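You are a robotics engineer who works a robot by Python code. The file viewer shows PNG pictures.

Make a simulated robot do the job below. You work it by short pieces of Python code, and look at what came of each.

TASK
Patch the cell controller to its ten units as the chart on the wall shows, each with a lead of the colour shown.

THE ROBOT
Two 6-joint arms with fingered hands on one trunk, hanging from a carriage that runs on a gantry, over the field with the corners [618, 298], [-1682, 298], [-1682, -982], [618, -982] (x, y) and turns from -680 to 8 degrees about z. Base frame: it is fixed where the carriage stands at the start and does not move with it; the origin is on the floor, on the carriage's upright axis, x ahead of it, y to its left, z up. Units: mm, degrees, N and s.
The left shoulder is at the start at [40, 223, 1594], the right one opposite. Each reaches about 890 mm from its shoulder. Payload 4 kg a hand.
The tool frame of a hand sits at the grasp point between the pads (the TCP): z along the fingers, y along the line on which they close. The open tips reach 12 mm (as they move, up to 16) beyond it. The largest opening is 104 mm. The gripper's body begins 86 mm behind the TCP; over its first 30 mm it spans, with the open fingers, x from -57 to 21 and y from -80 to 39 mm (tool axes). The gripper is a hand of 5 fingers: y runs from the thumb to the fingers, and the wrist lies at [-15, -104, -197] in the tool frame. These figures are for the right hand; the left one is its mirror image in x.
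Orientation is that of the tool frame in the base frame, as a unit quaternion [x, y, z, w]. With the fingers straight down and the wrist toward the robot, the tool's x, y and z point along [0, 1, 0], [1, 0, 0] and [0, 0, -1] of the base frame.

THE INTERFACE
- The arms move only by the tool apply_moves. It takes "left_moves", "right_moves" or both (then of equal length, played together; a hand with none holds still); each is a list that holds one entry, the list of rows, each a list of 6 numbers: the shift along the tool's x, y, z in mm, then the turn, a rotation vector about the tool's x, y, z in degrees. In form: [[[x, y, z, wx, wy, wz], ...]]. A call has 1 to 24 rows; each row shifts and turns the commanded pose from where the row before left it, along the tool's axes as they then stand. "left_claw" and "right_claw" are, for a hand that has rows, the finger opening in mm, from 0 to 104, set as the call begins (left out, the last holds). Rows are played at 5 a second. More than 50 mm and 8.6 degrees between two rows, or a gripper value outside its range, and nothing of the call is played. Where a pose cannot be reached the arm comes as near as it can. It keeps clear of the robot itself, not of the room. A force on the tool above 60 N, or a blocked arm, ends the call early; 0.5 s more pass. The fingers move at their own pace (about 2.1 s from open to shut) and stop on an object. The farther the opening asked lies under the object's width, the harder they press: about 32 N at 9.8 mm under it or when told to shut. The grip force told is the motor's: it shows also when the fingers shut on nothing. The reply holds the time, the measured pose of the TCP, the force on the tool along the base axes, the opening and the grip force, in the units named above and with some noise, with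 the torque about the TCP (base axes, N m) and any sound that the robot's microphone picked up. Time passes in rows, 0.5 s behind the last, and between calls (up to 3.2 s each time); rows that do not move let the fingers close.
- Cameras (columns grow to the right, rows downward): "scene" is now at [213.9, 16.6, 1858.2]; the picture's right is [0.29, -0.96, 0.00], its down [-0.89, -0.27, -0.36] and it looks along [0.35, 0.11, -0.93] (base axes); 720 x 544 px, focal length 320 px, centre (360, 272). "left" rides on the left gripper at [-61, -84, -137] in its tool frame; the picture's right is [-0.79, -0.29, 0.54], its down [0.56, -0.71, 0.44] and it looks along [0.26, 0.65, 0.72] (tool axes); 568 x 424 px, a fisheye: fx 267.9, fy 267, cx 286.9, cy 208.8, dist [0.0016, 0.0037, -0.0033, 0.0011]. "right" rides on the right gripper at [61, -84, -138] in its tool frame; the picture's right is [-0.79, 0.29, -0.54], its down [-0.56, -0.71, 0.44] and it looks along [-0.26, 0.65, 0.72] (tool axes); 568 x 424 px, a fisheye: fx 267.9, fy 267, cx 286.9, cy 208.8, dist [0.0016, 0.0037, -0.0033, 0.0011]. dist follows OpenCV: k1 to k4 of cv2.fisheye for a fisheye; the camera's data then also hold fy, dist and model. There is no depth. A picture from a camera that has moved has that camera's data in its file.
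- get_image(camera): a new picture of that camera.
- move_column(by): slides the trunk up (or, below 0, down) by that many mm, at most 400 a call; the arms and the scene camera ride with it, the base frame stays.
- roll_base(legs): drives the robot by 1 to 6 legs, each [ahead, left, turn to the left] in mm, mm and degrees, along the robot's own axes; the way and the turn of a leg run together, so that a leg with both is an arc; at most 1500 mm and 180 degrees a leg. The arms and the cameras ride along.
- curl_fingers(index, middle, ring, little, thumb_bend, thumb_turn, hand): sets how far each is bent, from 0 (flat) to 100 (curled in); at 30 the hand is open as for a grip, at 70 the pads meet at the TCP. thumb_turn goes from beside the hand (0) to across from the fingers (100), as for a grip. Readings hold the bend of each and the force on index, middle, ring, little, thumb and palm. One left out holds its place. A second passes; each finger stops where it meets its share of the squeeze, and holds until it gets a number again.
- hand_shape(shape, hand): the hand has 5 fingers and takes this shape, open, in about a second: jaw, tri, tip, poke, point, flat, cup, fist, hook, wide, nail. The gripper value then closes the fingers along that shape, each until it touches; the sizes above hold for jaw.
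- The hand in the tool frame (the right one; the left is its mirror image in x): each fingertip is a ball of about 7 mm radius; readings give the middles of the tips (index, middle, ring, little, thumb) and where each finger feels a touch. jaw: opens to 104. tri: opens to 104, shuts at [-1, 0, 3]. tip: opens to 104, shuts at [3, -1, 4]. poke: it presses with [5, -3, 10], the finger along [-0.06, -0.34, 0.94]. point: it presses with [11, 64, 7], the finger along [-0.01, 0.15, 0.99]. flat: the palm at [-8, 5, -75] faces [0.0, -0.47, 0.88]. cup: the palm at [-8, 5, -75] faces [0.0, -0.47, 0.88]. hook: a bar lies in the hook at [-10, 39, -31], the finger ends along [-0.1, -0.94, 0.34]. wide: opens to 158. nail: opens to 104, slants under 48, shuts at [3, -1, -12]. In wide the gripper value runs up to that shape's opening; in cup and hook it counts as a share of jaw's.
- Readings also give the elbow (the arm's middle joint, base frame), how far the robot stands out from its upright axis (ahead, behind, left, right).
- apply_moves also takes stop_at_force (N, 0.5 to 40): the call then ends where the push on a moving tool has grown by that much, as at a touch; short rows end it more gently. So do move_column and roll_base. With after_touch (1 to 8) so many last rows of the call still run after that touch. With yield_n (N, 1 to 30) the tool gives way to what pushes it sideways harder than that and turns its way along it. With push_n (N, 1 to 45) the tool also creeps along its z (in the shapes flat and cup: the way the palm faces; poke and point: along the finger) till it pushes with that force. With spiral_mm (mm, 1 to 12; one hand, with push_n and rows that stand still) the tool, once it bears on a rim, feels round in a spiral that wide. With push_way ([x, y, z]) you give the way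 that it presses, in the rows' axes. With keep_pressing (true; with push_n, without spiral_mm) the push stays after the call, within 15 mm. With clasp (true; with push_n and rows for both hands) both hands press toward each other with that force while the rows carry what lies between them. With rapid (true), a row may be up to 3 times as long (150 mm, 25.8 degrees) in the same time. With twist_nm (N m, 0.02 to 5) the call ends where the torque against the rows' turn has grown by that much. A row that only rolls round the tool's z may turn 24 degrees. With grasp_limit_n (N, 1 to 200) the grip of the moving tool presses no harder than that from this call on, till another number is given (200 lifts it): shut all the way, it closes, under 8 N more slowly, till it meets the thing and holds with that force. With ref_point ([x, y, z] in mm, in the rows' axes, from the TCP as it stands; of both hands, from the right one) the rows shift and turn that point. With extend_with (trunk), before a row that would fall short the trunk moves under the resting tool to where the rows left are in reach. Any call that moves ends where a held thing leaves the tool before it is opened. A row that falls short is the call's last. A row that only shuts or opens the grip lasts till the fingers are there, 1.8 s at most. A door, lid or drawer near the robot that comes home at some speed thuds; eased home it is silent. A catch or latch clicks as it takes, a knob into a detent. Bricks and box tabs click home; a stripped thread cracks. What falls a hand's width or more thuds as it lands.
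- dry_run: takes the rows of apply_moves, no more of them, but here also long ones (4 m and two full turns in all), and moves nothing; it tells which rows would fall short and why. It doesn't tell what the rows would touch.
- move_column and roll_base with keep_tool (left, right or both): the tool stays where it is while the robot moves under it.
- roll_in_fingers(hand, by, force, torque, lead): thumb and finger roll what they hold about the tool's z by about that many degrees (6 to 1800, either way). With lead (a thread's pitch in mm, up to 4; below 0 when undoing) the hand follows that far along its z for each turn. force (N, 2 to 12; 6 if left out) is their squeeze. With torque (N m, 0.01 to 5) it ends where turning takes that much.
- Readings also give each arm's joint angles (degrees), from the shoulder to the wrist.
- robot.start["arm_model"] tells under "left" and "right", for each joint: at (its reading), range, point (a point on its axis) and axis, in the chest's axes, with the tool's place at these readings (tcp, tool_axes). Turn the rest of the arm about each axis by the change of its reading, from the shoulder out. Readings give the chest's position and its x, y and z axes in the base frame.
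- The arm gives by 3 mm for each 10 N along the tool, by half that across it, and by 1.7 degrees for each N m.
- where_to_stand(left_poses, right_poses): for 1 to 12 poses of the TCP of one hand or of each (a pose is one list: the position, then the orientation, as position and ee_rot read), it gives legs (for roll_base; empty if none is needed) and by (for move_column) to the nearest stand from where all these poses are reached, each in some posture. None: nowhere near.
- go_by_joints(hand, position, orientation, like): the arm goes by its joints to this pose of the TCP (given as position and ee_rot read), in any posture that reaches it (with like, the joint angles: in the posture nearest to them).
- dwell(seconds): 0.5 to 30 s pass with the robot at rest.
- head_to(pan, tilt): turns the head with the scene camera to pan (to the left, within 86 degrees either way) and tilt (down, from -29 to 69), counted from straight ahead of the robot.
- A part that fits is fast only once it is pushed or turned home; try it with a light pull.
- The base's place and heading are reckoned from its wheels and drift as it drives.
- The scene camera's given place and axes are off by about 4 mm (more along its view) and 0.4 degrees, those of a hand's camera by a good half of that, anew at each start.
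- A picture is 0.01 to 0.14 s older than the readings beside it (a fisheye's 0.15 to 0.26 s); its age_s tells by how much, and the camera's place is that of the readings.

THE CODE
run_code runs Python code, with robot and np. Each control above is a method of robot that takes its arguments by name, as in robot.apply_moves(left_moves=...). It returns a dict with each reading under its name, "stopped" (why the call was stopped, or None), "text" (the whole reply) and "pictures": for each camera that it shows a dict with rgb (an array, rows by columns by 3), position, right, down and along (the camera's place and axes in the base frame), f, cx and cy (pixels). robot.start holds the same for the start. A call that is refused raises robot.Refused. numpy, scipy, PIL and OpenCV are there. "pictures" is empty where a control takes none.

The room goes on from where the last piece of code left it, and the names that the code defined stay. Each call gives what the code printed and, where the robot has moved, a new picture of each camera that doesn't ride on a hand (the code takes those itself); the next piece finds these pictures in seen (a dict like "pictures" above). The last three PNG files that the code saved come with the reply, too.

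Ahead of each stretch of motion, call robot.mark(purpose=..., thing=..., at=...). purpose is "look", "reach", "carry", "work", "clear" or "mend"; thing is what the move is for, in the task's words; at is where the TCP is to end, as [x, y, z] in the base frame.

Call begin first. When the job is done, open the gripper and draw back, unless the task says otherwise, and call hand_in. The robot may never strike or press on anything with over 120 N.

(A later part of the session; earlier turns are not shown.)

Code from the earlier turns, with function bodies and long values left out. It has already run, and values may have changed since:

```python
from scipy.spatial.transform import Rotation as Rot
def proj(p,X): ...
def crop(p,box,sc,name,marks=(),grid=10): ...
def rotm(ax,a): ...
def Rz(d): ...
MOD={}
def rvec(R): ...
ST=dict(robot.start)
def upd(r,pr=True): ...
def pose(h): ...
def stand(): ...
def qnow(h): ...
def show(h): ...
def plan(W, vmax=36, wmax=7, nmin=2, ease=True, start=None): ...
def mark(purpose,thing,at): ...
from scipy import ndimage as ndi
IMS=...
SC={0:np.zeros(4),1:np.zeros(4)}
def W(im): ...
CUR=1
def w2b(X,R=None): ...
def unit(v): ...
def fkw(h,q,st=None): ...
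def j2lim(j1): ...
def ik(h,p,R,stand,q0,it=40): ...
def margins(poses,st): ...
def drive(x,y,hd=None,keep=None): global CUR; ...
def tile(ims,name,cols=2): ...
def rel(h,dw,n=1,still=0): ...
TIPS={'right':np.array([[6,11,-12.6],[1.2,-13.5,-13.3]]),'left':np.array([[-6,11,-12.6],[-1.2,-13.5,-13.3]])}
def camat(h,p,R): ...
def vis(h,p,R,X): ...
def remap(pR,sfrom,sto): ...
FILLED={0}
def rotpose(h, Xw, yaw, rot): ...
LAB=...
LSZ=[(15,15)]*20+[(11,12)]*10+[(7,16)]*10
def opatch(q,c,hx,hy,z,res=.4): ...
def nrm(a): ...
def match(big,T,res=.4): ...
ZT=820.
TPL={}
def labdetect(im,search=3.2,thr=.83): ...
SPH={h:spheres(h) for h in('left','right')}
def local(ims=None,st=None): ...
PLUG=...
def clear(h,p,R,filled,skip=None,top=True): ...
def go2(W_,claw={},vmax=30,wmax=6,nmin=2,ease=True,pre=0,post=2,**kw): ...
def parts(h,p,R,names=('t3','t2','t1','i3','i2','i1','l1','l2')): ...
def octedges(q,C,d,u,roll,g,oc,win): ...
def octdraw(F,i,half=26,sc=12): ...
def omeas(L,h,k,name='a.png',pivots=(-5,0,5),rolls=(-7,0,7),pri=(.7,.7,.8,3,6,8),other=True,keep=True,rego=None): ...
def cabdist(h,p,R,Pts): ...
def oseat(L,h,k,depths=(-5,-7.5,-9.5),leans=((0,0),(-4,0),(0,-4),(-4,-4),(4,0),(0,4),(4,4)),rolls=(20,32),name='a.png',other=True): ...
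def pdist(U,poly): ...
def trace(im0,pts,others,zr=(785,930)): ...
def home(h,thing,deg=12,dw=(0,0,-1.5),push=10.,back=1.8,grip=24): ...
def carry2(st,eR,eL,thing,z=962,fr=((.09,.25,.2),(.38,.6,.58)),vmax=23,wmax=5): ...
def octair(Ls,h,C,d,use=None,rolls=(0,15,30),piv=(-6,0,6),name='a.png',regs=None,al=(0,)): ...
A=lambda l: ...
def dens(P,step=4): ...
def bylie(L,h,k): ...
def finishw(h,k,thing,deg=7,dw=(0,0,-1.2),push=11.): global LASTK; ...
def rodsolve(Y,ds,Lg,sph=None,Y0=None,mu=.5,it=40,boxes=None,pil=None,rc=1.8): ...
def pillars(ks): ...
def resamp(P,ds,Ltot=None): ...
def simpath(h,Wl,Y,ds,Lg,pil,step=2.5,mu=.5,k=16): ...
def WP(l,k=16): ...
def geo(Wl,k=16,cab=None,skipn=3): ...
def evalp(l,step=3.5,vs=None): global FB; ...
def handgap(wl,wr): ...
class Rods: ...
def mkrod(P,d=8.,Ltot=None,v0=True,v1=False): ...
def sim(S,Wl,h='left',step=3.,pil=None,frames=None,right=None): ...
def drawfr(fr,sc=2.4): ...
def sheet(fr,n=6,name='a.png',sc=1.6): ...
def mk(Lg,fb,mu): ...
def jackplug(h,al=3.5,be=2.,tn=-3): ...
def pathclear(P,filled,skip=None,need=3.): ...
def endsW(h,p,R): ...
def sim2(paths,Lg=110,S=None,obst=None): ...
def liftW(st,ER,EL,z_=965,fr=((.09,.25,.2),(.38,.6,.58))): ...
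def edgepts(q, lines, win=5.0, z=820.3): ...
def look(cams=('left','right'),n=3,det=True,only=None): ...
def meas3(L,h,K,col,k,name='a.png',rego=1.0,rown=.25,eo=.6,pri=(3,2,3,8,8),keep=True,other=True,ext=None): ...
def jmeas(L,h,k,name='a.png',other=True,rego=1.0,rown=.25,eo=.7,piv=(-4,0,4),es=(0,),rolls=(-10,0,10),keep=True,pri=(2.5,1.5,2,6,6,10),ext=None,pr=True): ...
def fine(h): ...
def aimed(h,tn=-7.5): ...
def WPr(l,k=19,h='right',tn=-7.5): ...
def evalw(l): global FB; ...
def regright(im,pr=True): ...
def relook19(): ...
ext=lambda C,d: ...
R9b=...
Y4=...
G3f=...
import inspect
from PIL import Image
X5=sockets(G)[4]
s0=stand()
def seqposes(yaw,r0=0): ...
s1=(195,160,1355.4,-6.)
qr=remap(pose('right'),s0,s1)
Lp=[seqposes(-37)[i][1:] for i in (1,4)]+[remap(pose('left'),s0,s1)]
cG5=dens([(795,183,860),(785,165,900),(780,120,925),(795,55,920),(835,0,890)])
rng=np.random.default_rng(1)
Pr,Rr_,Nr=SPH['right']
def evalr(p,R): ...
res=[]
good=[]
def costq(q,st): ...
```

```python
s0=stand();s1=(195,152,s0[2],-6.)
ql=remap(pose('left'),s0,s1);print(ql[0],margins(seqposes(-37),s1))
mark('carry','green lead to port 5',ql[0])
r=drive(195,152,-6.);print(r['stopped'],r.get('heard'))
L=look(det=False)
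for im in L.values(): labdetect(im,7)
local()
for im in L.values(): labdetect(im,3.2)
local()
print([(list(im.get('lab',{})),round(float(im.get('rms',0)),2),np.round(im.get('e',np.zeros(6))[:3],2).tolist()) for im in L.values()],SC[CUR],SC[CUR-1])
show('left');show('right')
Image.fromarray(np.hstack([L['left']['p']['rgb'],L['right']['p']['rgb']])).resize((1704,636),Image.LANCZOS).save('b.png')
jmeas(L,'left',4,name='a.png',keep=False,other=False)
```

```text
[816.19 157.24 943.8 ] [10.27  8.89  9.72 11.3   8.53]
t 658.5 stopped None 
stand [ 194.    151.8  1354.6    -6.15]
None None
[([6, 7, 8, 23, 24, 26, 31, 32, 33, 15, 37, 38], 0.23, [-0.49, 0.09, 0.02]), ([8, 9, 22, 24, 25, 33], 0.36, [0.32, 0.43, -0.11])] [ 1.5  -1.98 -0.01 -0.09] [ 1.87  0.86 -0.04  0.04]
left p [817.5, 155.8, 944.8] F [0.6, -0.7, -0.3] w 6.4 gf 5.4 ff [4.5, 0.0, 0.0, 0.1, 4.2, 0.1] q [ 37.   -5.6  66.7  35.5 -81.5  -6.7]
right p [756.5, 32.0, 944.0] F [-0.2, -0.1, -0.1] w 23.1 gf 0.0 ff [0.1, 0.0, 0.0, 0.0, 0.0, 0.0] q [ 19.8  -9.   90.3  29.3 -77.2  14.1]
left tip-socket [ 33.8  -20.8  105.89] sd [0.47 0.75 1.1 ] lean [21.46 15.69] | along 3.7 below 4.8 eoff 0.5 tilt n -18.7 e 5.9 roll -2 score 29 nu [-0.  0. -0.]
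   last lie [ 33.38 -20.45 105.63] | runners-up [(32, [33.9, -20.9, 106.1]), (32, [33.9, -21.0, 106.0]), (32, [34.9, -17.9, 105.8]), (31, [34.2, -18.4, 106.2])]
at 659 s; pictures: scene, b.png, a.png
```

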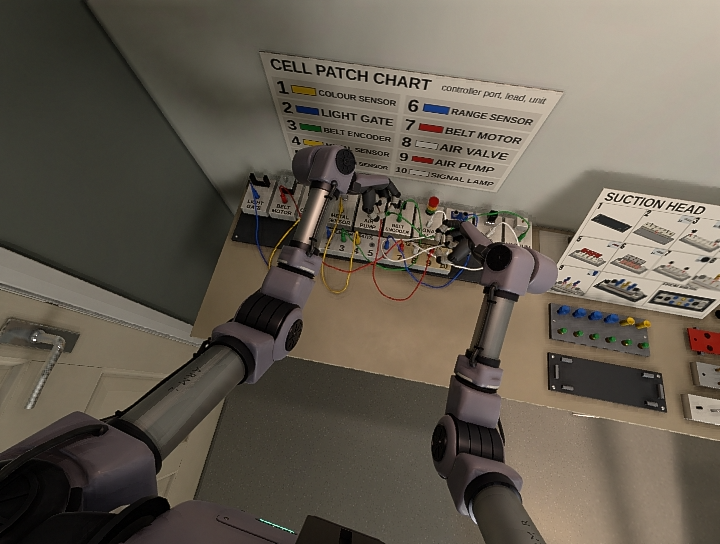

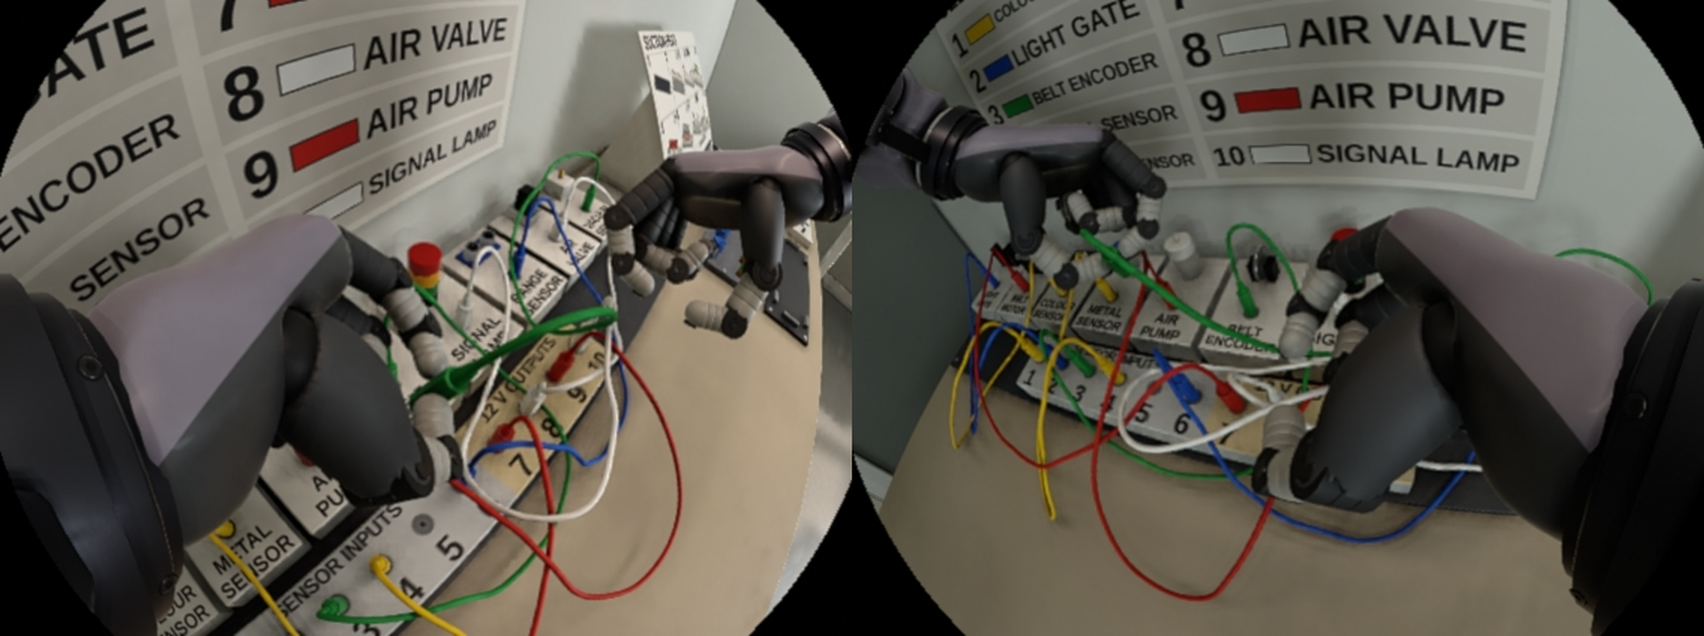

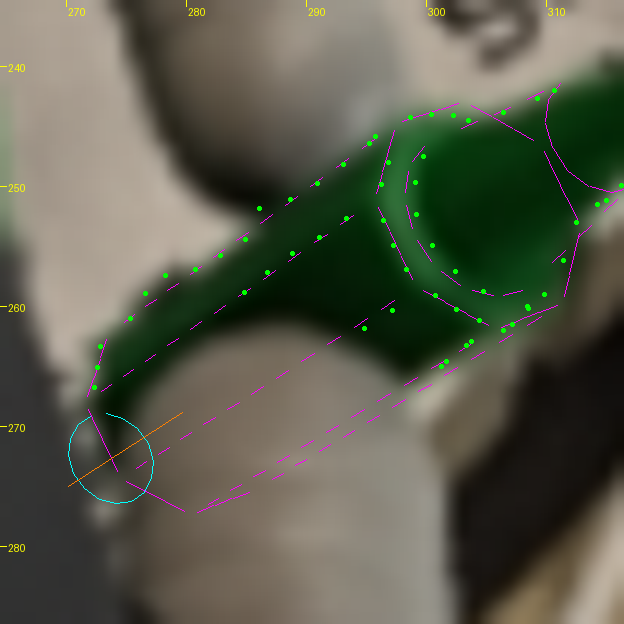

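```python
def tippose(yaw,rot,off,roll=0):
    p,R=rotpose('left',X5+[0,0,33],yaw,rot)
    if roll:
        c=p+R@TIPS['left'].mean(0);M=rotm(Rz(yaw)@np.array([0,1.,0]),np.radians(roll));p,R=c+M@(p-c),M@R
    t=p+R@PLUG['left'][0];return p+w2b(X5+np.array(off,float))-t,R
for yaw,rot,roll in ((-37,0,0),(-37,-3,0),(-37,0,3),(-37,0,-3),(-39,-3,0),(-39,-3,3)):
    p,R=tippose(yaw,rot,(0,0,-1.5),roll);d=R@PLUG['left'][1];u=Rz(yaw)@np.array([1.,0,0]);b=Rz(yaw)@np.array([0,1.,0])
    print(yaw,rot,roll,np.round(p),'lean back %.1f e %.1f'%(np.degrees(np.arcsin(d@b)),np.degrees(np.arcsin(d@u))),clear('left',p,R,FILLED)[:4],margins([('left',p,R)],stand()))
p,R=tippose(-37,0,(0,0,5));parts('left',p,R,names=('t3','t2','t1','i3','i2','i1','m1','m2','m3','r2','l1','l2'))
print(R9b,Y4,G3f)
for off in [(25,20,85),(25,28,60),(18,22,35),(8,10,18),(0,0,8)]:
    p,R=tippose(-38,0,off);print(off,np.round(p),clear('left',p,R,FILLED)[:2]);
    for nm,c in (('R9b',R9b),('Y4',Y4),('G3f',G3f)): print('    ',nm,cabdist('left',p,R,dens(c)))
a=crop(L['left']['p'],(230,250,400,420),5,None);b=crop(L['right']['p'],(120,160,290,330),5,None);tile([a,b],'a.png')
```

```text
-37 0 0 [785. 176. 840.] lean back 18.6 e 5.1 [('plug3', (2.5, 'r2')), ('units', (12.7, 'l1')), ('plug5', (13.1, 'i2')), ('ctrl', (14.7, 'l2'))] [10.16]
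-37 -3 0 [784. 175. 840.] lean back 21.6 e 5.1 [('plug3', (2.2, 'r2')), ('plug5', (11.3, 'i2')), ('units', (15.6, 'l1')), ('ctrl', (17.1, 'l1'))] [11.33]
-37 0 3 [786. 176. 840.] lean back 18.6 e 2.2 [('plug3', (4.1, 'r2')), ('units', (12.0, 'l1')), ('plug5', (12.9, 'i3')), ('ctrl', (14.8, 'l2'))] [9.44]
-37 0 -3 [784. 177. 840.] lean back 18.6 e 7.9 [('plug3', (0.8, 'r2')), ('plug5', (13.2, 'i2')), ('units', (13.4, 'l1')), ('ctrl', (14.6, 'l2'))] [10.74]
-39 -3 0 [784. 176. 840.] lean back 21.6 e 5.1 [('plug3', (3.4, 'r2')), ('plug5', (10.4, 'i2')), ('units', (15.4, 'l1')), ('ctrl', (17.6, 'l2'))] [10.58]
-39 -3 3 [785. 175. 840.] lean back 21.6 e 2.3 [('plug3', (5.2, 'r2')), ('plug5', (10.4, 'i2')), ('units', (14.7, 'l1')), ('ctrl', (17.6, 'l1'))] [9.83]
t3 [782. 186. 858.] [764. 198. 860.] r 9.0
t2 [764. 198. 860.] [770. 225. 890.] r 11.0
t1 [770. 225. 890.] [797. 236. 924.] r 15.0
i3 [797. 172. 859.] [814. 164. 861.] r 7.5
i2 [814. 164. 861.] [835. 165. 874.] r 8.5
i1 [835. 165. 874.] [844. 192. 904.] r 10.0
m1 [821. 190. 863.] [848. 206. 888.] r 9.5
m2 [804. 200. 866.] [821. 190. 863.] r 8.5
m3 [806. 212. 878.] [804. 200. 866.] r 7.5
r2 [811. 215. 858.] [828. 206. 855.] r 8.5
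l1 [835. 221. 848.] [861. 237. 869.] r 9.5
l2 [818. 231. 851.] [835. 221. 848.] r 8.5
[[888.03 206.31 883.  ]
 [880.47 196.82 901.  ]
 [865.5  184.84 908.  ]
 [842.84 173.07 906.  ]
 [812.37 166.31 904.  ]
 [782.2  164.6  896.  ]
 [752.94 163.   887.  ]
 [721.72 166.13 874.  ]
 [697.59 164.36 862.  ]
 [670.78 153.4  848.  ]
 [653.39 131.42 840.  ]
 [646.76 101.96 840.  ]] [[795.89 224.73 868.  ]
 [790.93 226.8  882.  ]
 [781.94 229.3  881.  ]
 [767.33 227.25 891.  ]
 [753.49 224.79 893.  ]
 [740.37 220.95 901.  ]
 [724.61 222.54 884.  ]] [[791.3  260.96 896.  ]
 [780.39 251.23 903.  ]
 [769.71 240.92 900.  ]
 [759.72 226.43 896.  ]
 [748.78 209.01 880.  ]
 [736.   192.27 868.  ]
 [730.26 171.21 850.  ]
 [726.34 144.18 841.  ]
 [731.33 110.75 826.  ]]
(25, 20, 85) [810. 196. 927.] [('plug3', (70.6, 't2')), ('plug14', (71.5, 'l1'))]
     R9b (28.0, 'i2', [850.0, 177.0, 907.0], [0.3, -0.2, -0.9])
     Y4 (43.0, 't2', [767.0, 227.0, 891.0], [-0.4, 0.2, -0.9])
     G3f (38.0, 't2', [773.0, 244.0, 901.0], [-0.3, 0.5, -0.8])
(25, 28, 60) [810. 204. 902.] [('plug3', (45.6, 't2')), ('plug13', (53.8, 'l1'))]
     R9b (12.0, 'i2', [850.0, 177.0, 907.0], [0.3, -0.7, -0.6])
     Y4 (21.0, 't2', [775.0, 228.0, 886.0], [-0.4, 0.1, -0.9])
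     G3f (17.0, 't2', [773.0, 244.0, 901.0], [-0.6, 0.6, -0.5])
(18, 22, 35) [803. 198. 877.] [('plug3', (22.4, 't2')), ('plug2', (37.1, 'l2'))]
     R9b (-2.0, 'i1', [858.0, 181.0, 907.0], [0.6, -0.7, 0.3])
     Y4 (0.0, 't2', [778.0, 229.0, 884.0], [-0.4, 0.8, -0.5])
     G3f (5.0, 't2', [780.0, 251.0, 903.0], [-0.4, 0.7, -0.5])
(8, 10, 18) [793. 186. 860.] [('plug3', (15.7, 'r2')), ('plug2', (25.9, 'l2'))]
     R9b (1.0, 'i1', [850.0, 177.0, 907.0], [0.3, -0.8, 0.6])
     Y4 (-5.0, 't2', [775.0, 228.0, 886.0], [-0.2, 0.7, -0.7])
     G3f (-4.0, 't1', [773.0, 244.0, 901.0], [-0.6, 0.8, -0.2])
(0, 0, 8) [785. 176. 850.] [('plug3', (5.0, 'r2')), ('plug5', (15.0, 'i2'))]
     R9b (2.0, 'i1', [847.0, 175.0, 906.0], [0.4, -0.7, 0.6])
     Y4 (-10.0, 't1', [767.0, 227.0, 891.0], [-0.8, 0.3, -0.5])
     G3f (-4.0, 't1', [762.0, 230.0, 897.0], [-0.8, 0.4, 0.3])
at 659 s; pictures: a.png
```

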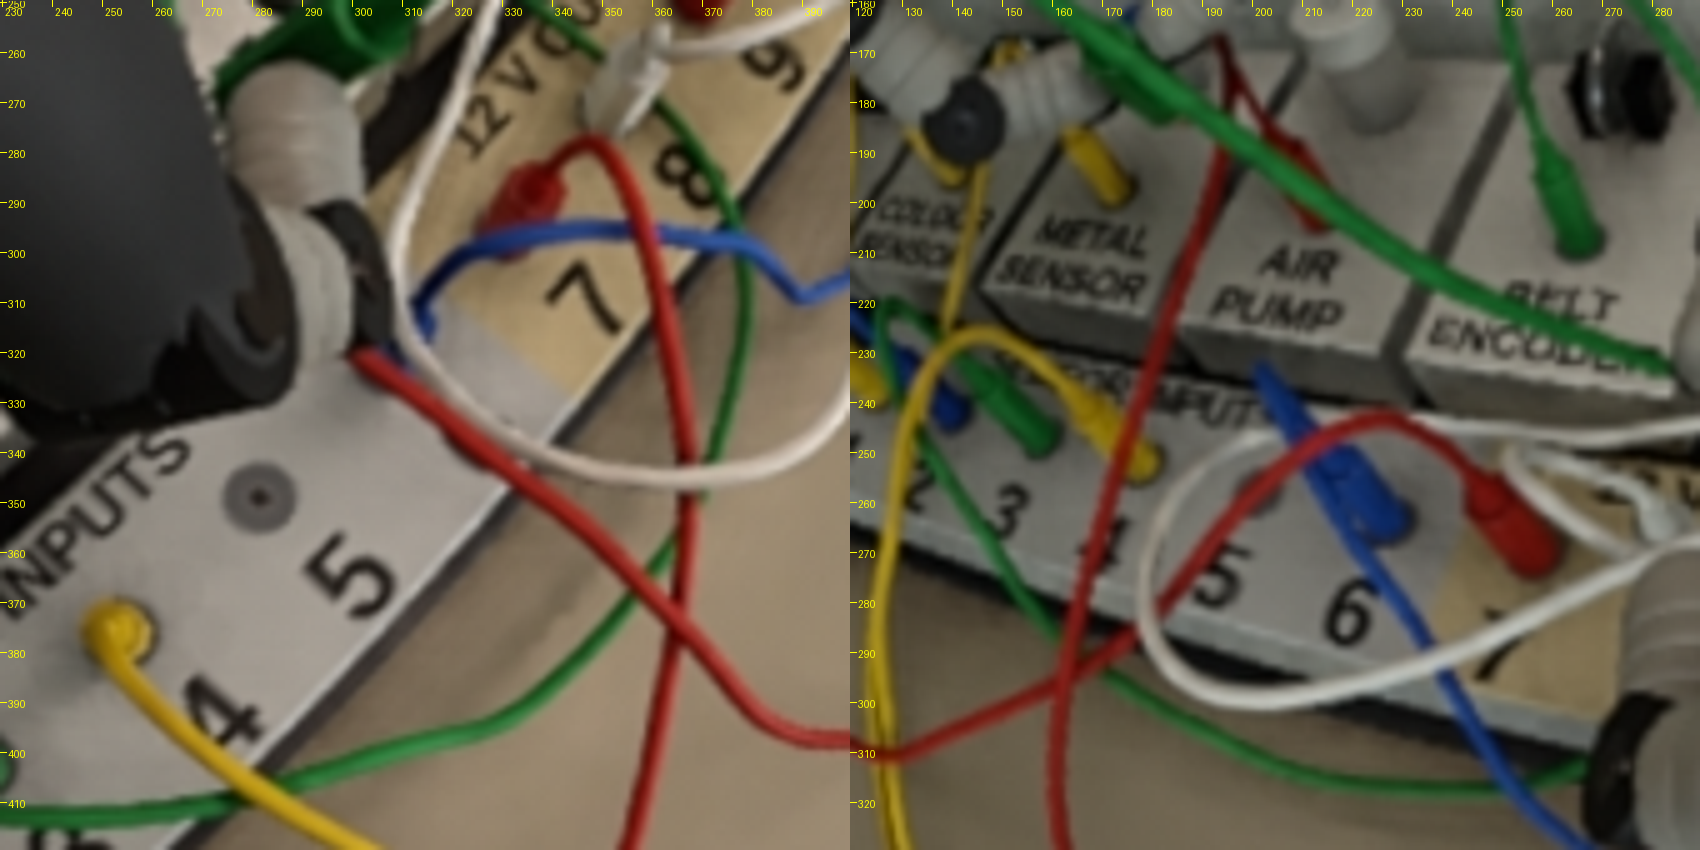

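```python
def axes(yaw): return Rz(yaw)@np.array([1.,0,0]),Rz(yaw)@np.array([0,1.,0])
def oriR(yaw,rot,roll):
    R=rotpose('left',X5+[0,0,33],yaw,0)[1];u,b=axes(yaw)
    return rotm(b,np.radians(roll))@rotm(u,np.radians(rot))@R
def tippose(yaw,rot,off,roll=0,plug=None):
    R=oriR(yaw,rot,roll);return w2b(X5+np.array(off,float))-R@(plug or PLUG['left'])[0],R
for yaw,rot,roll in ((-40,0,3),(-40,-4,3),(-40,4,3),(-41,-5,4),(-42,-5,4),(-42,-6,5)):
    p,R=tippose(yaw,rot,(0,0,-1.5),roll);d=R@PLUG['left'][1];u,b=axes(yaw)
    print(yaw,rot,roll,np.round(p),'lean back %.1f e %.1f'%(np.degrees(np.arcsin(d@b)),np.degrees(np.arcsin(d@u))),clear('left',p,R,FILLED)[:4],margins([('left',p,R)],stand()))
```

```text
-40 0 3 [785. 176. 840.] lean back 18.6 e 2.2 [('plug3', (6.0, 'r2')), ('units', (11.7, 'l1')), ('plug5', (11.8, 'i2')), ('ctrl', (15.4, 'l2'))] [7.98]
-40 -4 3 [786. 177. 841.] lean back 14.6 e 2.2 [('plug3', (6.5, 'r2')), ('units', (7.8, 'l1')), ('ctrl', (11.9, 'l2')), ('plug5', (14.2, 'i2'))] [5.36]
-40 4 3 [784. 175. 839.] lean back 22.6 e 2.3 [('plug3', (5.8, 'r2')), ('plug5', (9.3, 'i2')), ('units', (15.5, 'l1')), ('ctrl', (18.6, 'l1'))] [9.83]
-41 -5 4 [787. 177. 841.] lean back 13.6 e 1.2 [('units', (6.5, 'l1')), ('plug3', (7.7, 'r2')), ('ctrl', (11.3, 'l2')), ('plug14', (14.0, 'r1'))] [2.87]
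-42 -5 4 [787. 177. 841.] lean back 13.6 e 1.2 [('units', (6.5, 'l1')), ('plug3', (8.4, 'r2')), ('ctrl', (11.5, 'l2')), ('plug14', (13.0, 'r1'))] [1.07]
-42 -6 5 [787. 177. 842.] lean back 12.6 e 0.2 [('units', (5.3, 'l1')), ('plug3', (9.0, 'r2')), ('ctrl', (10.8, 'l2')), ('plug14', (11.6, 'r1'))] [-3.49]
at 659 s; pictures: none, as the robot has not moved
```

```python
Wp={'left':[tippose(-40,3,(28,20,78),1),tippose(-40,-1,(20,22,40),2),tippose(-40,-3,(9,10,20),3),tippose(-40,-4,(1,1,11),3)]}
P=plan(Wp,16,4);pathclear(P,FILLED)
mark('carry','green lead to port 5',Wp['left'][-1][0])
r=go2(Wp,vmax=16,wmax=4,post=2);print(r['stopped'],r.get('heard'));show('left');print(ST['left_ft_torque'],ST.get('left_touch'))
L=look(det=False)
for im in L.values(): labdetect(im,6)
local()
for im in L.values(): labdetect(im,3.2)
local()
print([(list(im.get('lab',{})),round(float(im.get('rms',0)),2),np.round(im.get('e',np.zeros(6))[:3],2).tolist()) for im in L.values()],SC[CUR])
Image.fromarray(np.hstack([L['left']['p']['rgb'],L['right']['p']['rgb']])).resize((1704,636),Image.LANCZOS).save('b.png')
```

```text
clear left ('plug3', (9.0, 'r2'), 10)
 chk left rows 10 err 0.0 margin 7.2 dq 5 minq6 74 [ 39.46   0.15  43.67  50.58 -73.96 -15.55]
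t 661.0 stopped None left joints allow a turn about the tool's z of: [10.0, -80.0]
None None
left p [787.7, 175.2, 853.2] F [1.9, -0.7, 2.5] w 5.4 gf 12.5 ff [9.8, 0.0, 0.1, 0.0, 10.2, 0.1] q [ 39.2  -0.2  44.1  49.9 -73.8 -15. ]
[0.08, 0.04, -0.04] [[-2.8, 3.9, -6.7], None, None, None, [0.8, -6.1, -7.9]]
[([22, 25, 32, 12], 0.33, [-0.68, 0.01, -0.34]), ([10, 11, 25], 0.29, [0.02, 0.18, -0.09])] [ 1.8  -1.24 -0.02 -0.06]
at 661 s; pictures: scene, b.png
```

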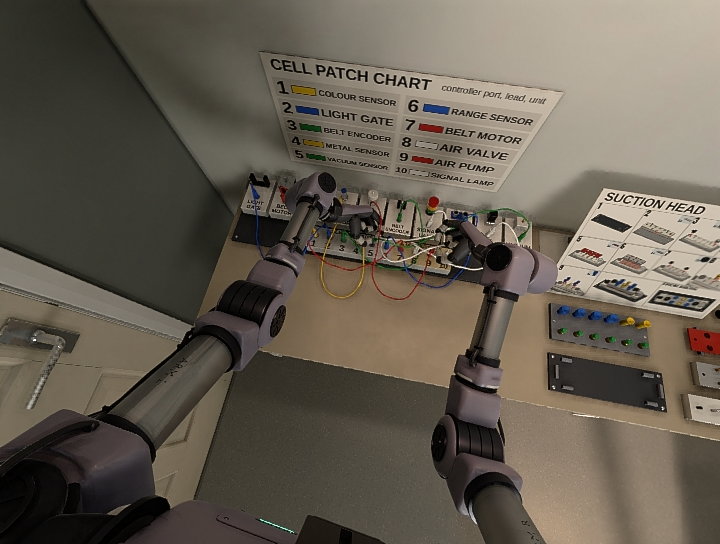

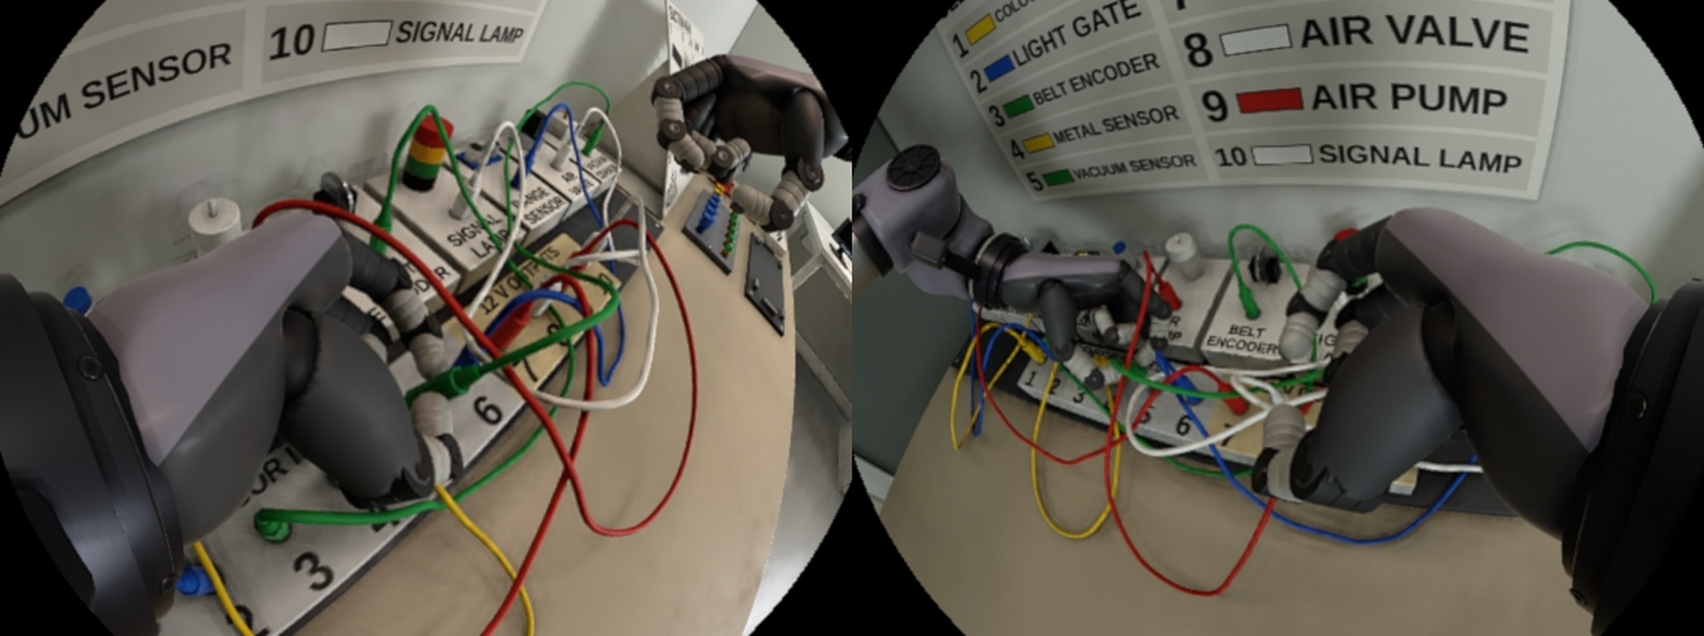

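```python
print(L['left']['tips']['left'][[0,4]])
a=crop(L['left']['p'],(240,210,360,330),7,None,marks=[proj(W(L['left']),X5)]);b=crop(L['right']['p'],(150,205,230,285),10.5,None,marks=[proj(W(L['right']),X5)]);tile([a,b],'b.png')
jmeas(L,'left',4,name='a.png',keep=False,other=False,es=(-3,0,3))
jmeas(L,'left',4,name='c.png',keep=False,other=True,es=(-3,0,3))
```

```text
[[ -6.5   8.4 -11.8]
 [  1.  -12.1 -13.4]]
left tip-socket [ 4.9   2.45 14.27] sd [0.33 0.52 0.99] lean [17.61 13.37] | along 1.9 below 3.8 eoff 0.6 tilt n -25.8 e 7.9 roll -11 score 41 nu [-0.  0. -0.]
   last lie [ 1.02  0.29 11.23] | runners-up [(39, [4.8, 2.5, 14.2]), (35, [4.8, 1.1, 13.7]), (34, [4.8, 1.3, 13.9]), (34, [4.8, 2.4, 13.6])]
left tip-socket [ 5.12  1.94 12.46] sd [0.31 0.46 0.67] lean [17.75 14.06] | along 3.4 below 4.9 eoff 1.1 tilt n -26.5 e 7.6 roll -4 score 58 nu [-1.   0.9  0.3]
   last lie [ 1.02  0.29 11.23] | runners-up [(77, [4.7, 2.1, 13.0]), (70, [4.1, -1.6, 13.2]), (63, [4.7, 1.3, 13.6]), (52, [4.7, 0.9, 13.1])]
at 661 s; pictures: b.png, a.png, c.png
```

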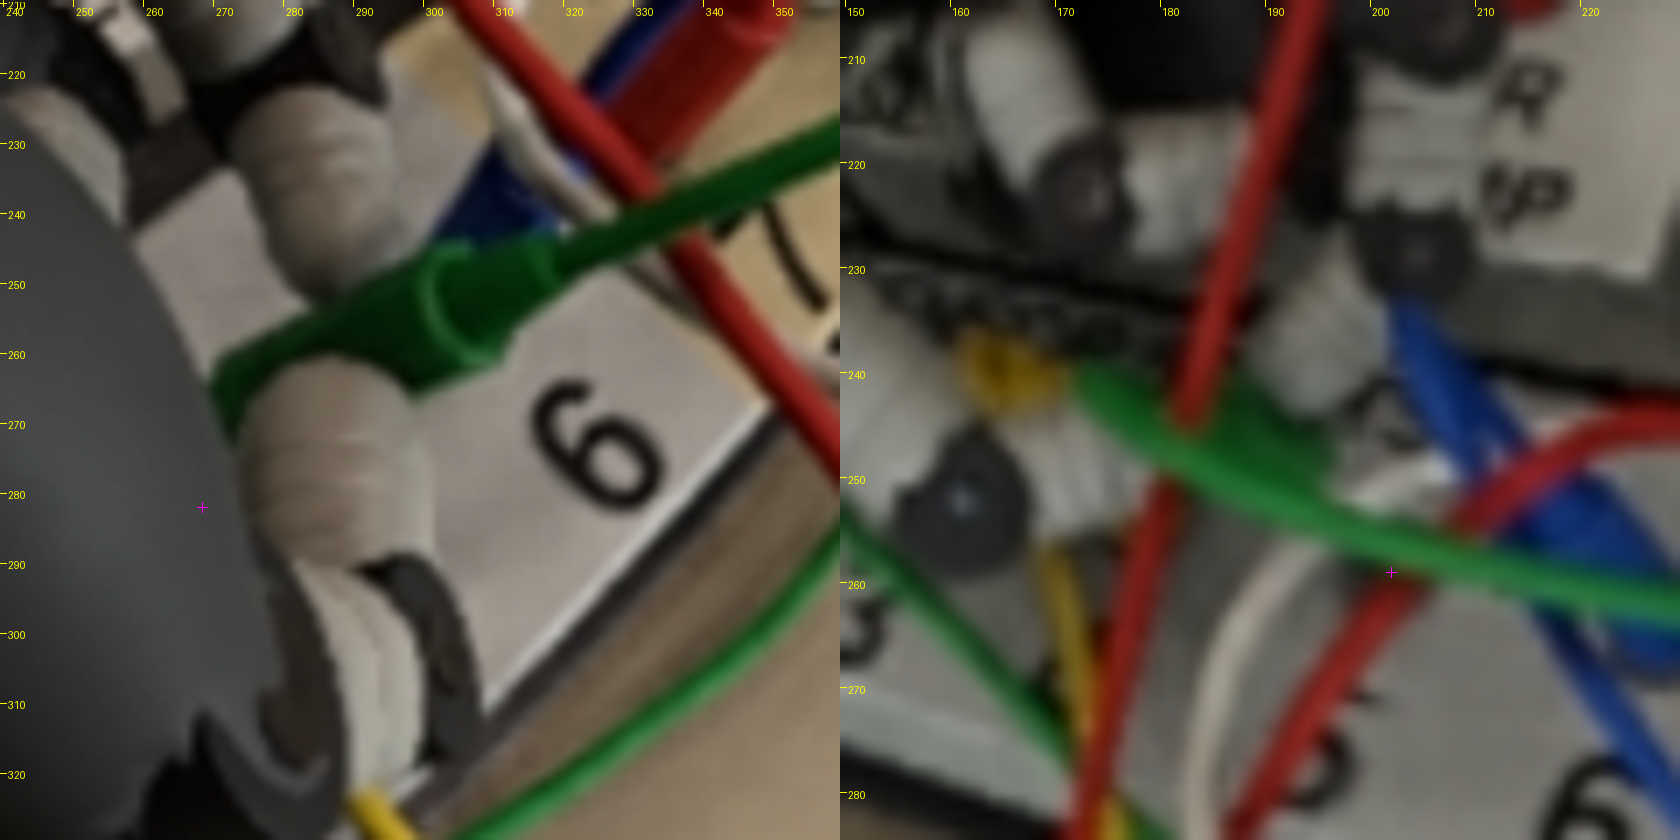

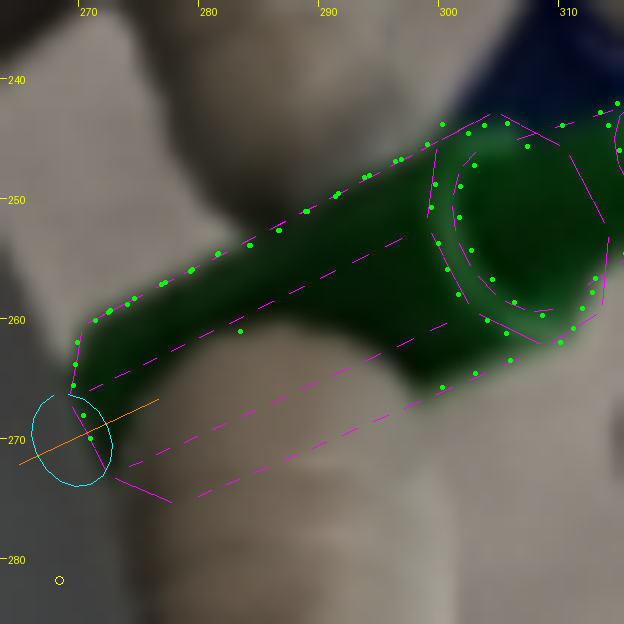

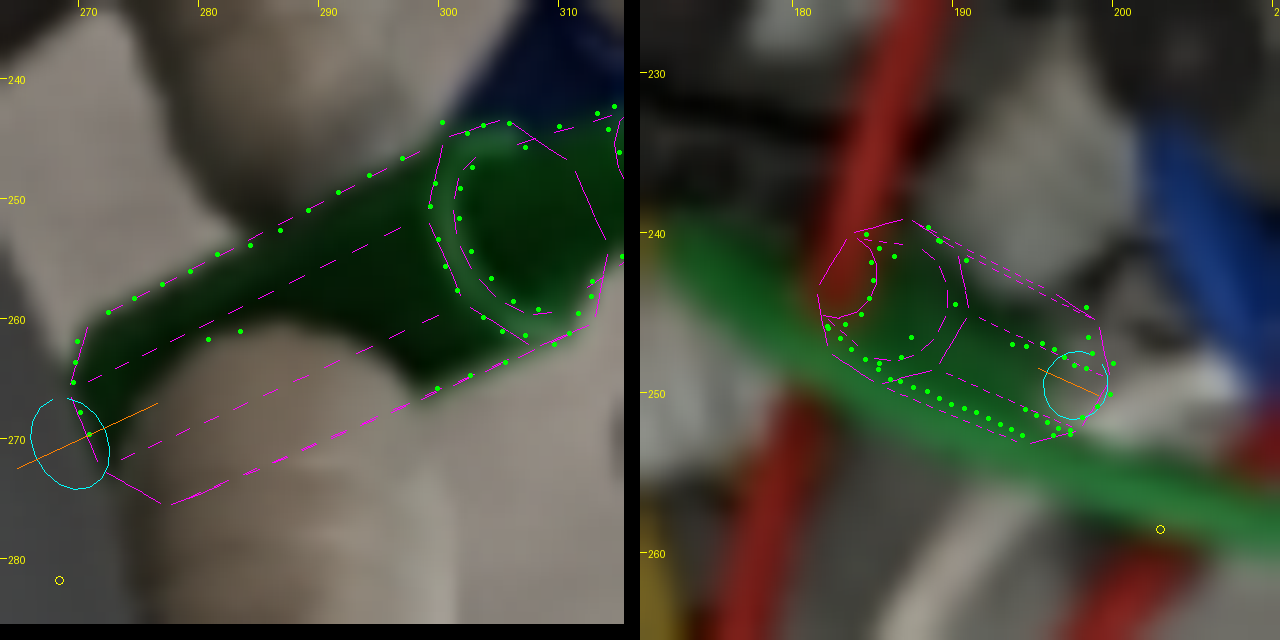

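```python
off,dw=jmeas(L,'left',4,name=None,keep=True,other=True,es=(-3,0,3),pr=False)
off=np.array([4.9,2.2,13.3]);d=np.array([-off[0],-off[1],3.2-off[2]])
p,R=pose('left');print(clear('left',p+d,R,FILLED)[:4],clear('left',p+d+[0,0,-5],R,FILLED)[:4])
mark('carry','green lead to port 5',p+d)
r=upd(robot.apply_moves(left_moves=[rel('left',d,4,1)],stop_at_force=6));print(r['stopped']);show('left');print(ST['left_ft_torque'],ST.get('left_touch'))
def rl5():
    L=look(det=False)
    for im in L.values(): labdetect(im,4)
    local()
    for im in L.values(): labdetect(im,3.2)
    local()
    print([(list(im.get('lab',{})),round(float(im.get('rms',0)),2),np.round(im.get('e',np.zeros(6))[:3],2).tolist()) for im in L.values()],SC[CUR]);return L
L=rl5()
a=crop(L['left']['p'],(240,210,360,330),7,None,marks=[proj(W(L['left']),X5)]);b=crop(L['right']['p'],(150,205,230,285),10.5,None,marks=[proj(W(L['right']),X5)]);tile([a,b],'b.png')
jmeas(L,'left',4,name='a.png',keep=False,other=False,es=(-3,0,3))
jmeas(L,'left',4,name='c.png',keep=False,other=True,es=(-3,0,3))
```

```text
left tip-socket [ 5.12  1.94 12.46] sd [0.31 0.46 0.67] lean [17.75 14.06] | along 3.4 below 4.9 eoff 1.1 tilt n -26.5 e 7.6 roll -4 score 58 nu [-1.   0.9  0.3]
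[('plug3', (4.8, 'r2')), ('plug5', (9.7, 'i2')), ('units', (10.6, 'l1')), ('ctrl', (13.0, 'l1'))] [('plug3', (4.8, 'r2')), ('units', (5.9, 'l1')), ('ctrl', (8.4, 'l2')), ('plug5', (9.5, 'i2'))]
t 662.4 stopped None left joints allow a turn about the tool's z of: [10.0, -80.0]
None
left p [780.5, 173.4, 842.3] F [-0.5, 0.4, 1.5] w 4.7 gf 5.1 ff [6.1, 0.0, 0.0, 0.0, 5.9, 0.1] q [ 38.5  -0.5  43.3  50.1 -72.7 -16.2]
[0.03, 0.0, -0.04] [[-4.1, 3.6, -8.0], None, None, None, [-1.9, -7.1, -9.2]]
[([22, 12], 0.68, [-1.02, 0.21, -0.23]), ([10, 11, 25], 0.42, [0.11, 0.39, -0.12])] [ 1.92 -0.82 -0.04 -0.07]
left tip-socket [-1.85 -0.61  3.12] sd [0.37 0.63 0.99] lean [17.06 14.73] | along 2.7 below 4.1 eoff 0.4 tilt n -26.6 e 6.6 roll -8 score 28 nu [-0.  0. -0.]
   last lie [-1.24 -1.05  2.39] | runners-up [(39, [-1.7, -0.8, 3.2]), (38, [-1.7, -0.7, 3.2]), (35, [-1.8, -0.7, 4.0]), (35, [-1.9, -0.3, 2.3])]
left tip-socket [-1.8  -0.48  3.46] sd [0.29 0.51 0.68] lean [17.14 14.7 ] | along 2.5 below 3.8 eoff 0.4 tilt n -26.6 e 6.7 roll -12 score 61 nu [ 0.6 -0.3 -0. ]
   last lie [-1.24 -1.05  2.39] | runners-up [(65, [-1.9, -0.5, 2.9]), (64, [-2.1, 0.4, 2.2]), (63, [-1.8, -0.7, 3.5]), (63, [-1.7, -0.2, 3.4])]
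at 662 s; pictures: scene, b.png, a.png, c.png
```

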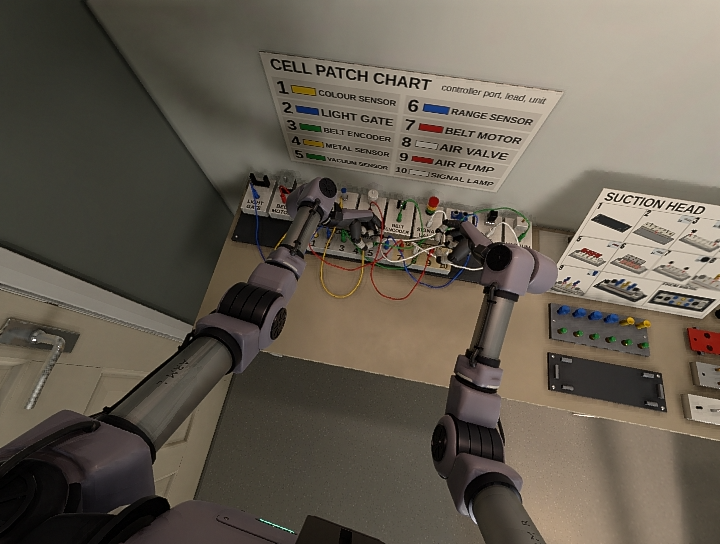

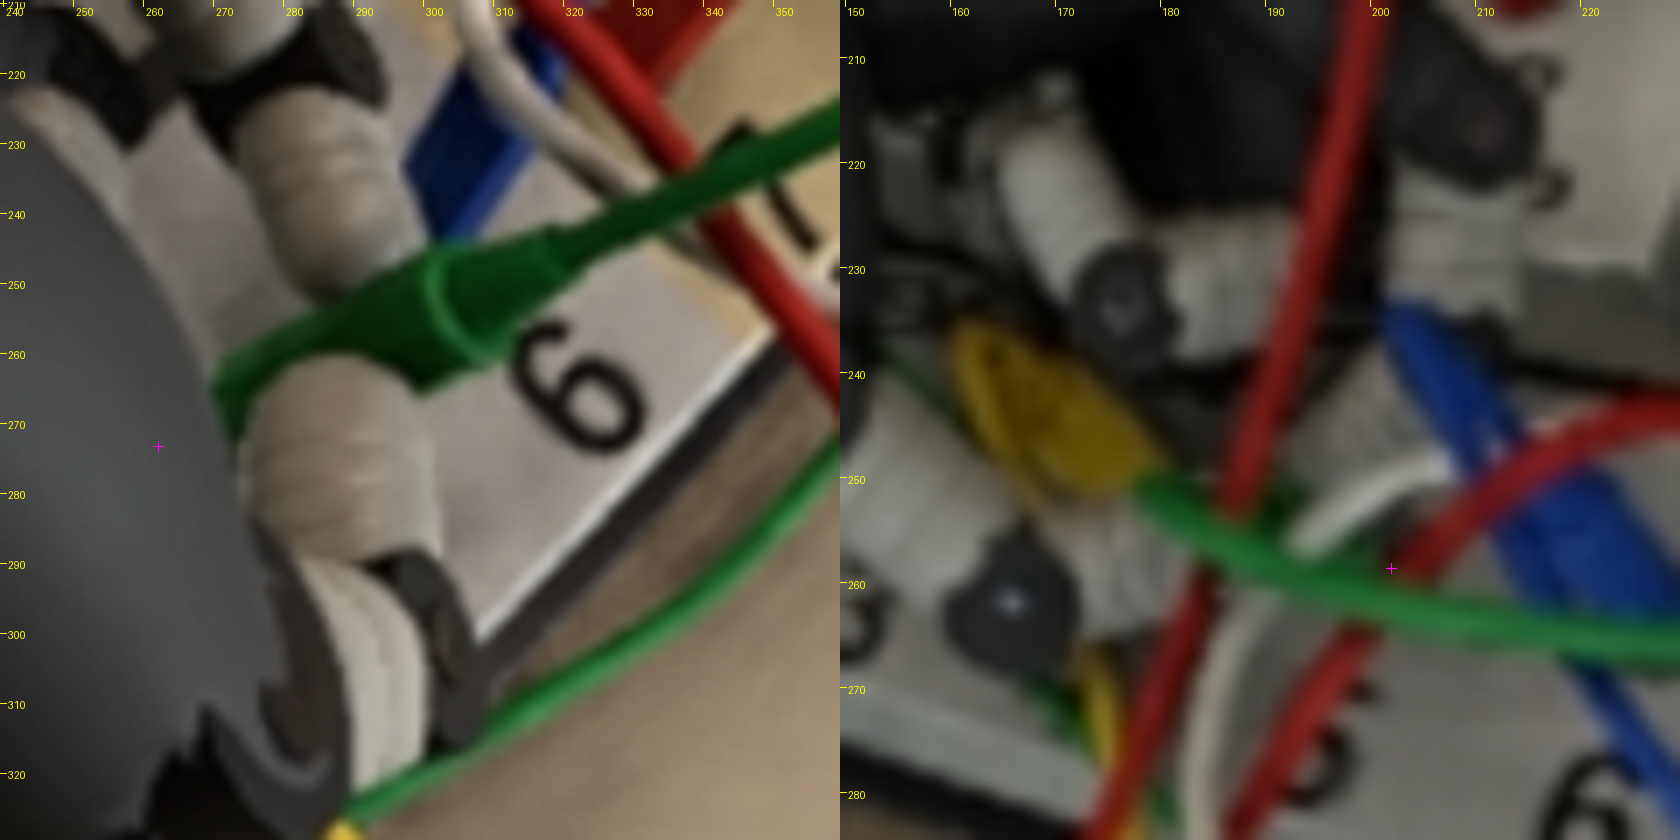

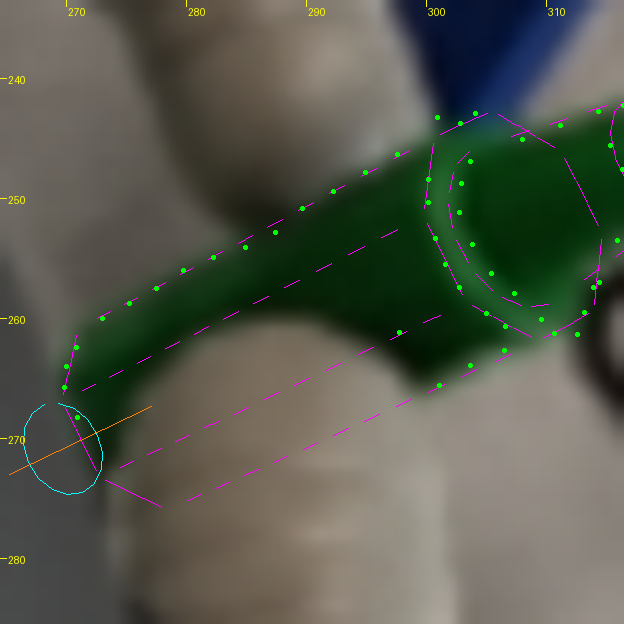

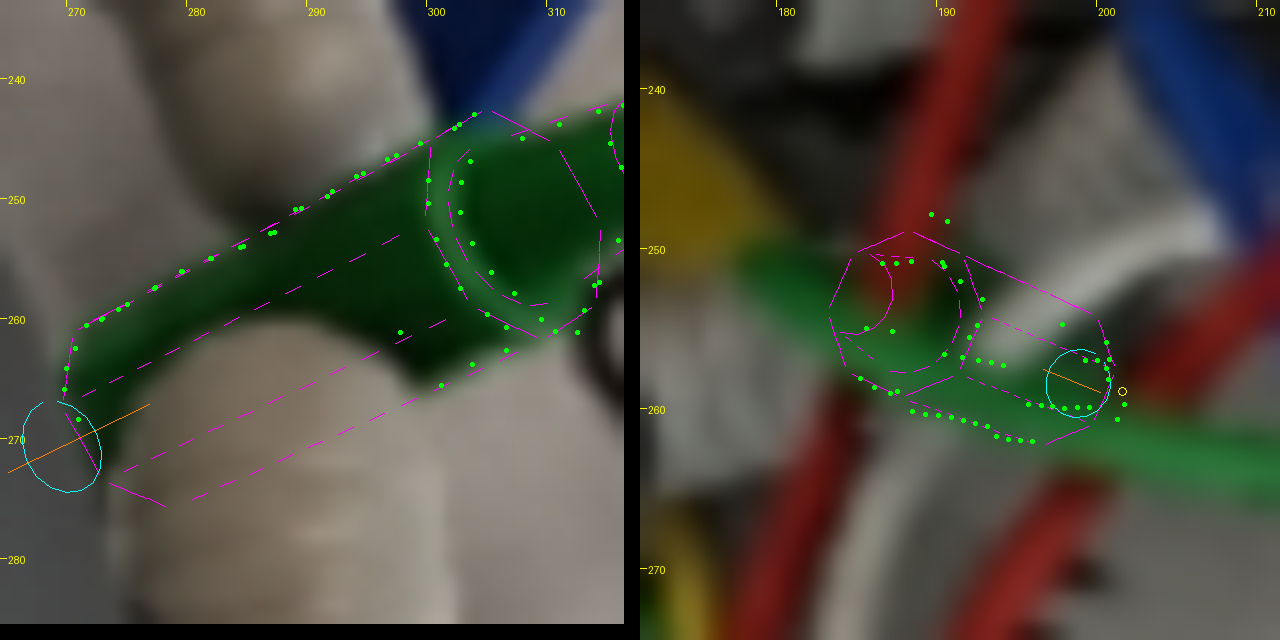

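```python
print({k:np.round(LAB[k],1).tolist() for k in TPL}, ZT)
Lprev=[im for im in IMS if im['cam']=='left'][-2]
ims=[]
for im in (Lprev,L['left']):
    q=W(im);print(list(im['lab']),q['position'],unit(X5-q['position']))
    for li in [k for k in TPL if LAB[k][0]<790 and 120<LAB[k][1]<320]:
        a=opatch(q,LAB[li],LSZ[li][0]+4,LSZ[li][1]+4,ZT)
        if a is None: continue
        D=np.linalg.norm(q['position']-np.r_[LAB[li],ZT]);Tb=ndi.gaussian_filter(TPL[li],max(.3,(max(0,(D/q['f'])**2-.7**2))**.5*1.6))
        print('  ',li,LAB[li],match(nrm(a),Tb),a.shape,Tb.shape)
Image.fromarray(L['left']['p']['rgb']).resize((1420,1060),Image.LANCZOS).save('a.png')
```

```text
{0: [856.9, 558.3], 1: [856.9, 524.3], 2: [857.0, 474.3], 3: [857.0, 440.3], 4: [857.2, 390.3], 5: [857.2, 356.3], 6: [857.4, 306.3], 7: [857.4, 272.3], 8: [857.6, 222.3], 9: [857.6, 188.3], 10: [857.7, 138.3], 11: [857.7, 104.3], 20: [770.9, 343.0], 21: [771.0, 303.0], 22: [771.1, 263.0], 23: [771.2, 223.0], 24: [771.3, 183.0], 25: [771.4, 143.0], 26: [771.4, 103.0], 27: [771.5, 63.0], 31: [813.9, 284.0], 32: [813.9, 248.0], 33: [813.9, 212.0], 34: [813.9, 176.0], 36: [813.9, 104.0], 12: [857.9, 54.3], 13: [857.9, 20.3], 14: [858.1, -29.7], 15: [858.1, -63.7], 16: [858.3, -113.7], 17: [858.3, -147.7], 28: [771.6, 23.0], 29: [771.7, -17.0], 37: [813.9, 68.0], 38: [813.9, 32.0], 39: [813.9, -4.0], 18: [858.5, -197.7], 19: [858.5, -231.7]} 820.0
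[22, 25, 32, 12] [ 772.08  257.11 1006.  ] [ 0.12 -0.37 -0.92]
   22 [771.1 263. ] (array([0.01, 0.01]), np.float32(0.9755859)) (76, 81, 3) (56, 61)
   23 [771.19 223.  ] (array([-0.23,  0.14]), np.float32(0.36005554)) (76, 81, 3) (56, 61)
   24 [771.27 183.  ] (array([-3.13,  2.11]), np.float32(0.056189116)) (76, 81, 3) (56, 61)
   25 [771.35 143.  ] (array([0.05, 0.05]), np.float32(0.9833313)) (76, 81, 3) (56, 61)
[22, 12] [765.57 254.04 995.91] [ 0.15 -0.37 -0.92]
   22 [771.1 263. ] (array([-0.13, -0.34]), np.float32(0.95937115)) (76, 81, 3) (56, 61)
   23 [771.19 223.  ] (array([-0.46,  0.27]), np.float32(0.39819667)) (76, 81, 3) (56, 61)
   24 [771.27 183.  ] (None, 0) (76, 81, 3) (56, 61)
   25 [771.35 143.  ] (array([-0.19, -0.45]), np.float32(0.8251234)) (76, 81, 3) (56, 61)
at 662 s; pictures: a.png
```

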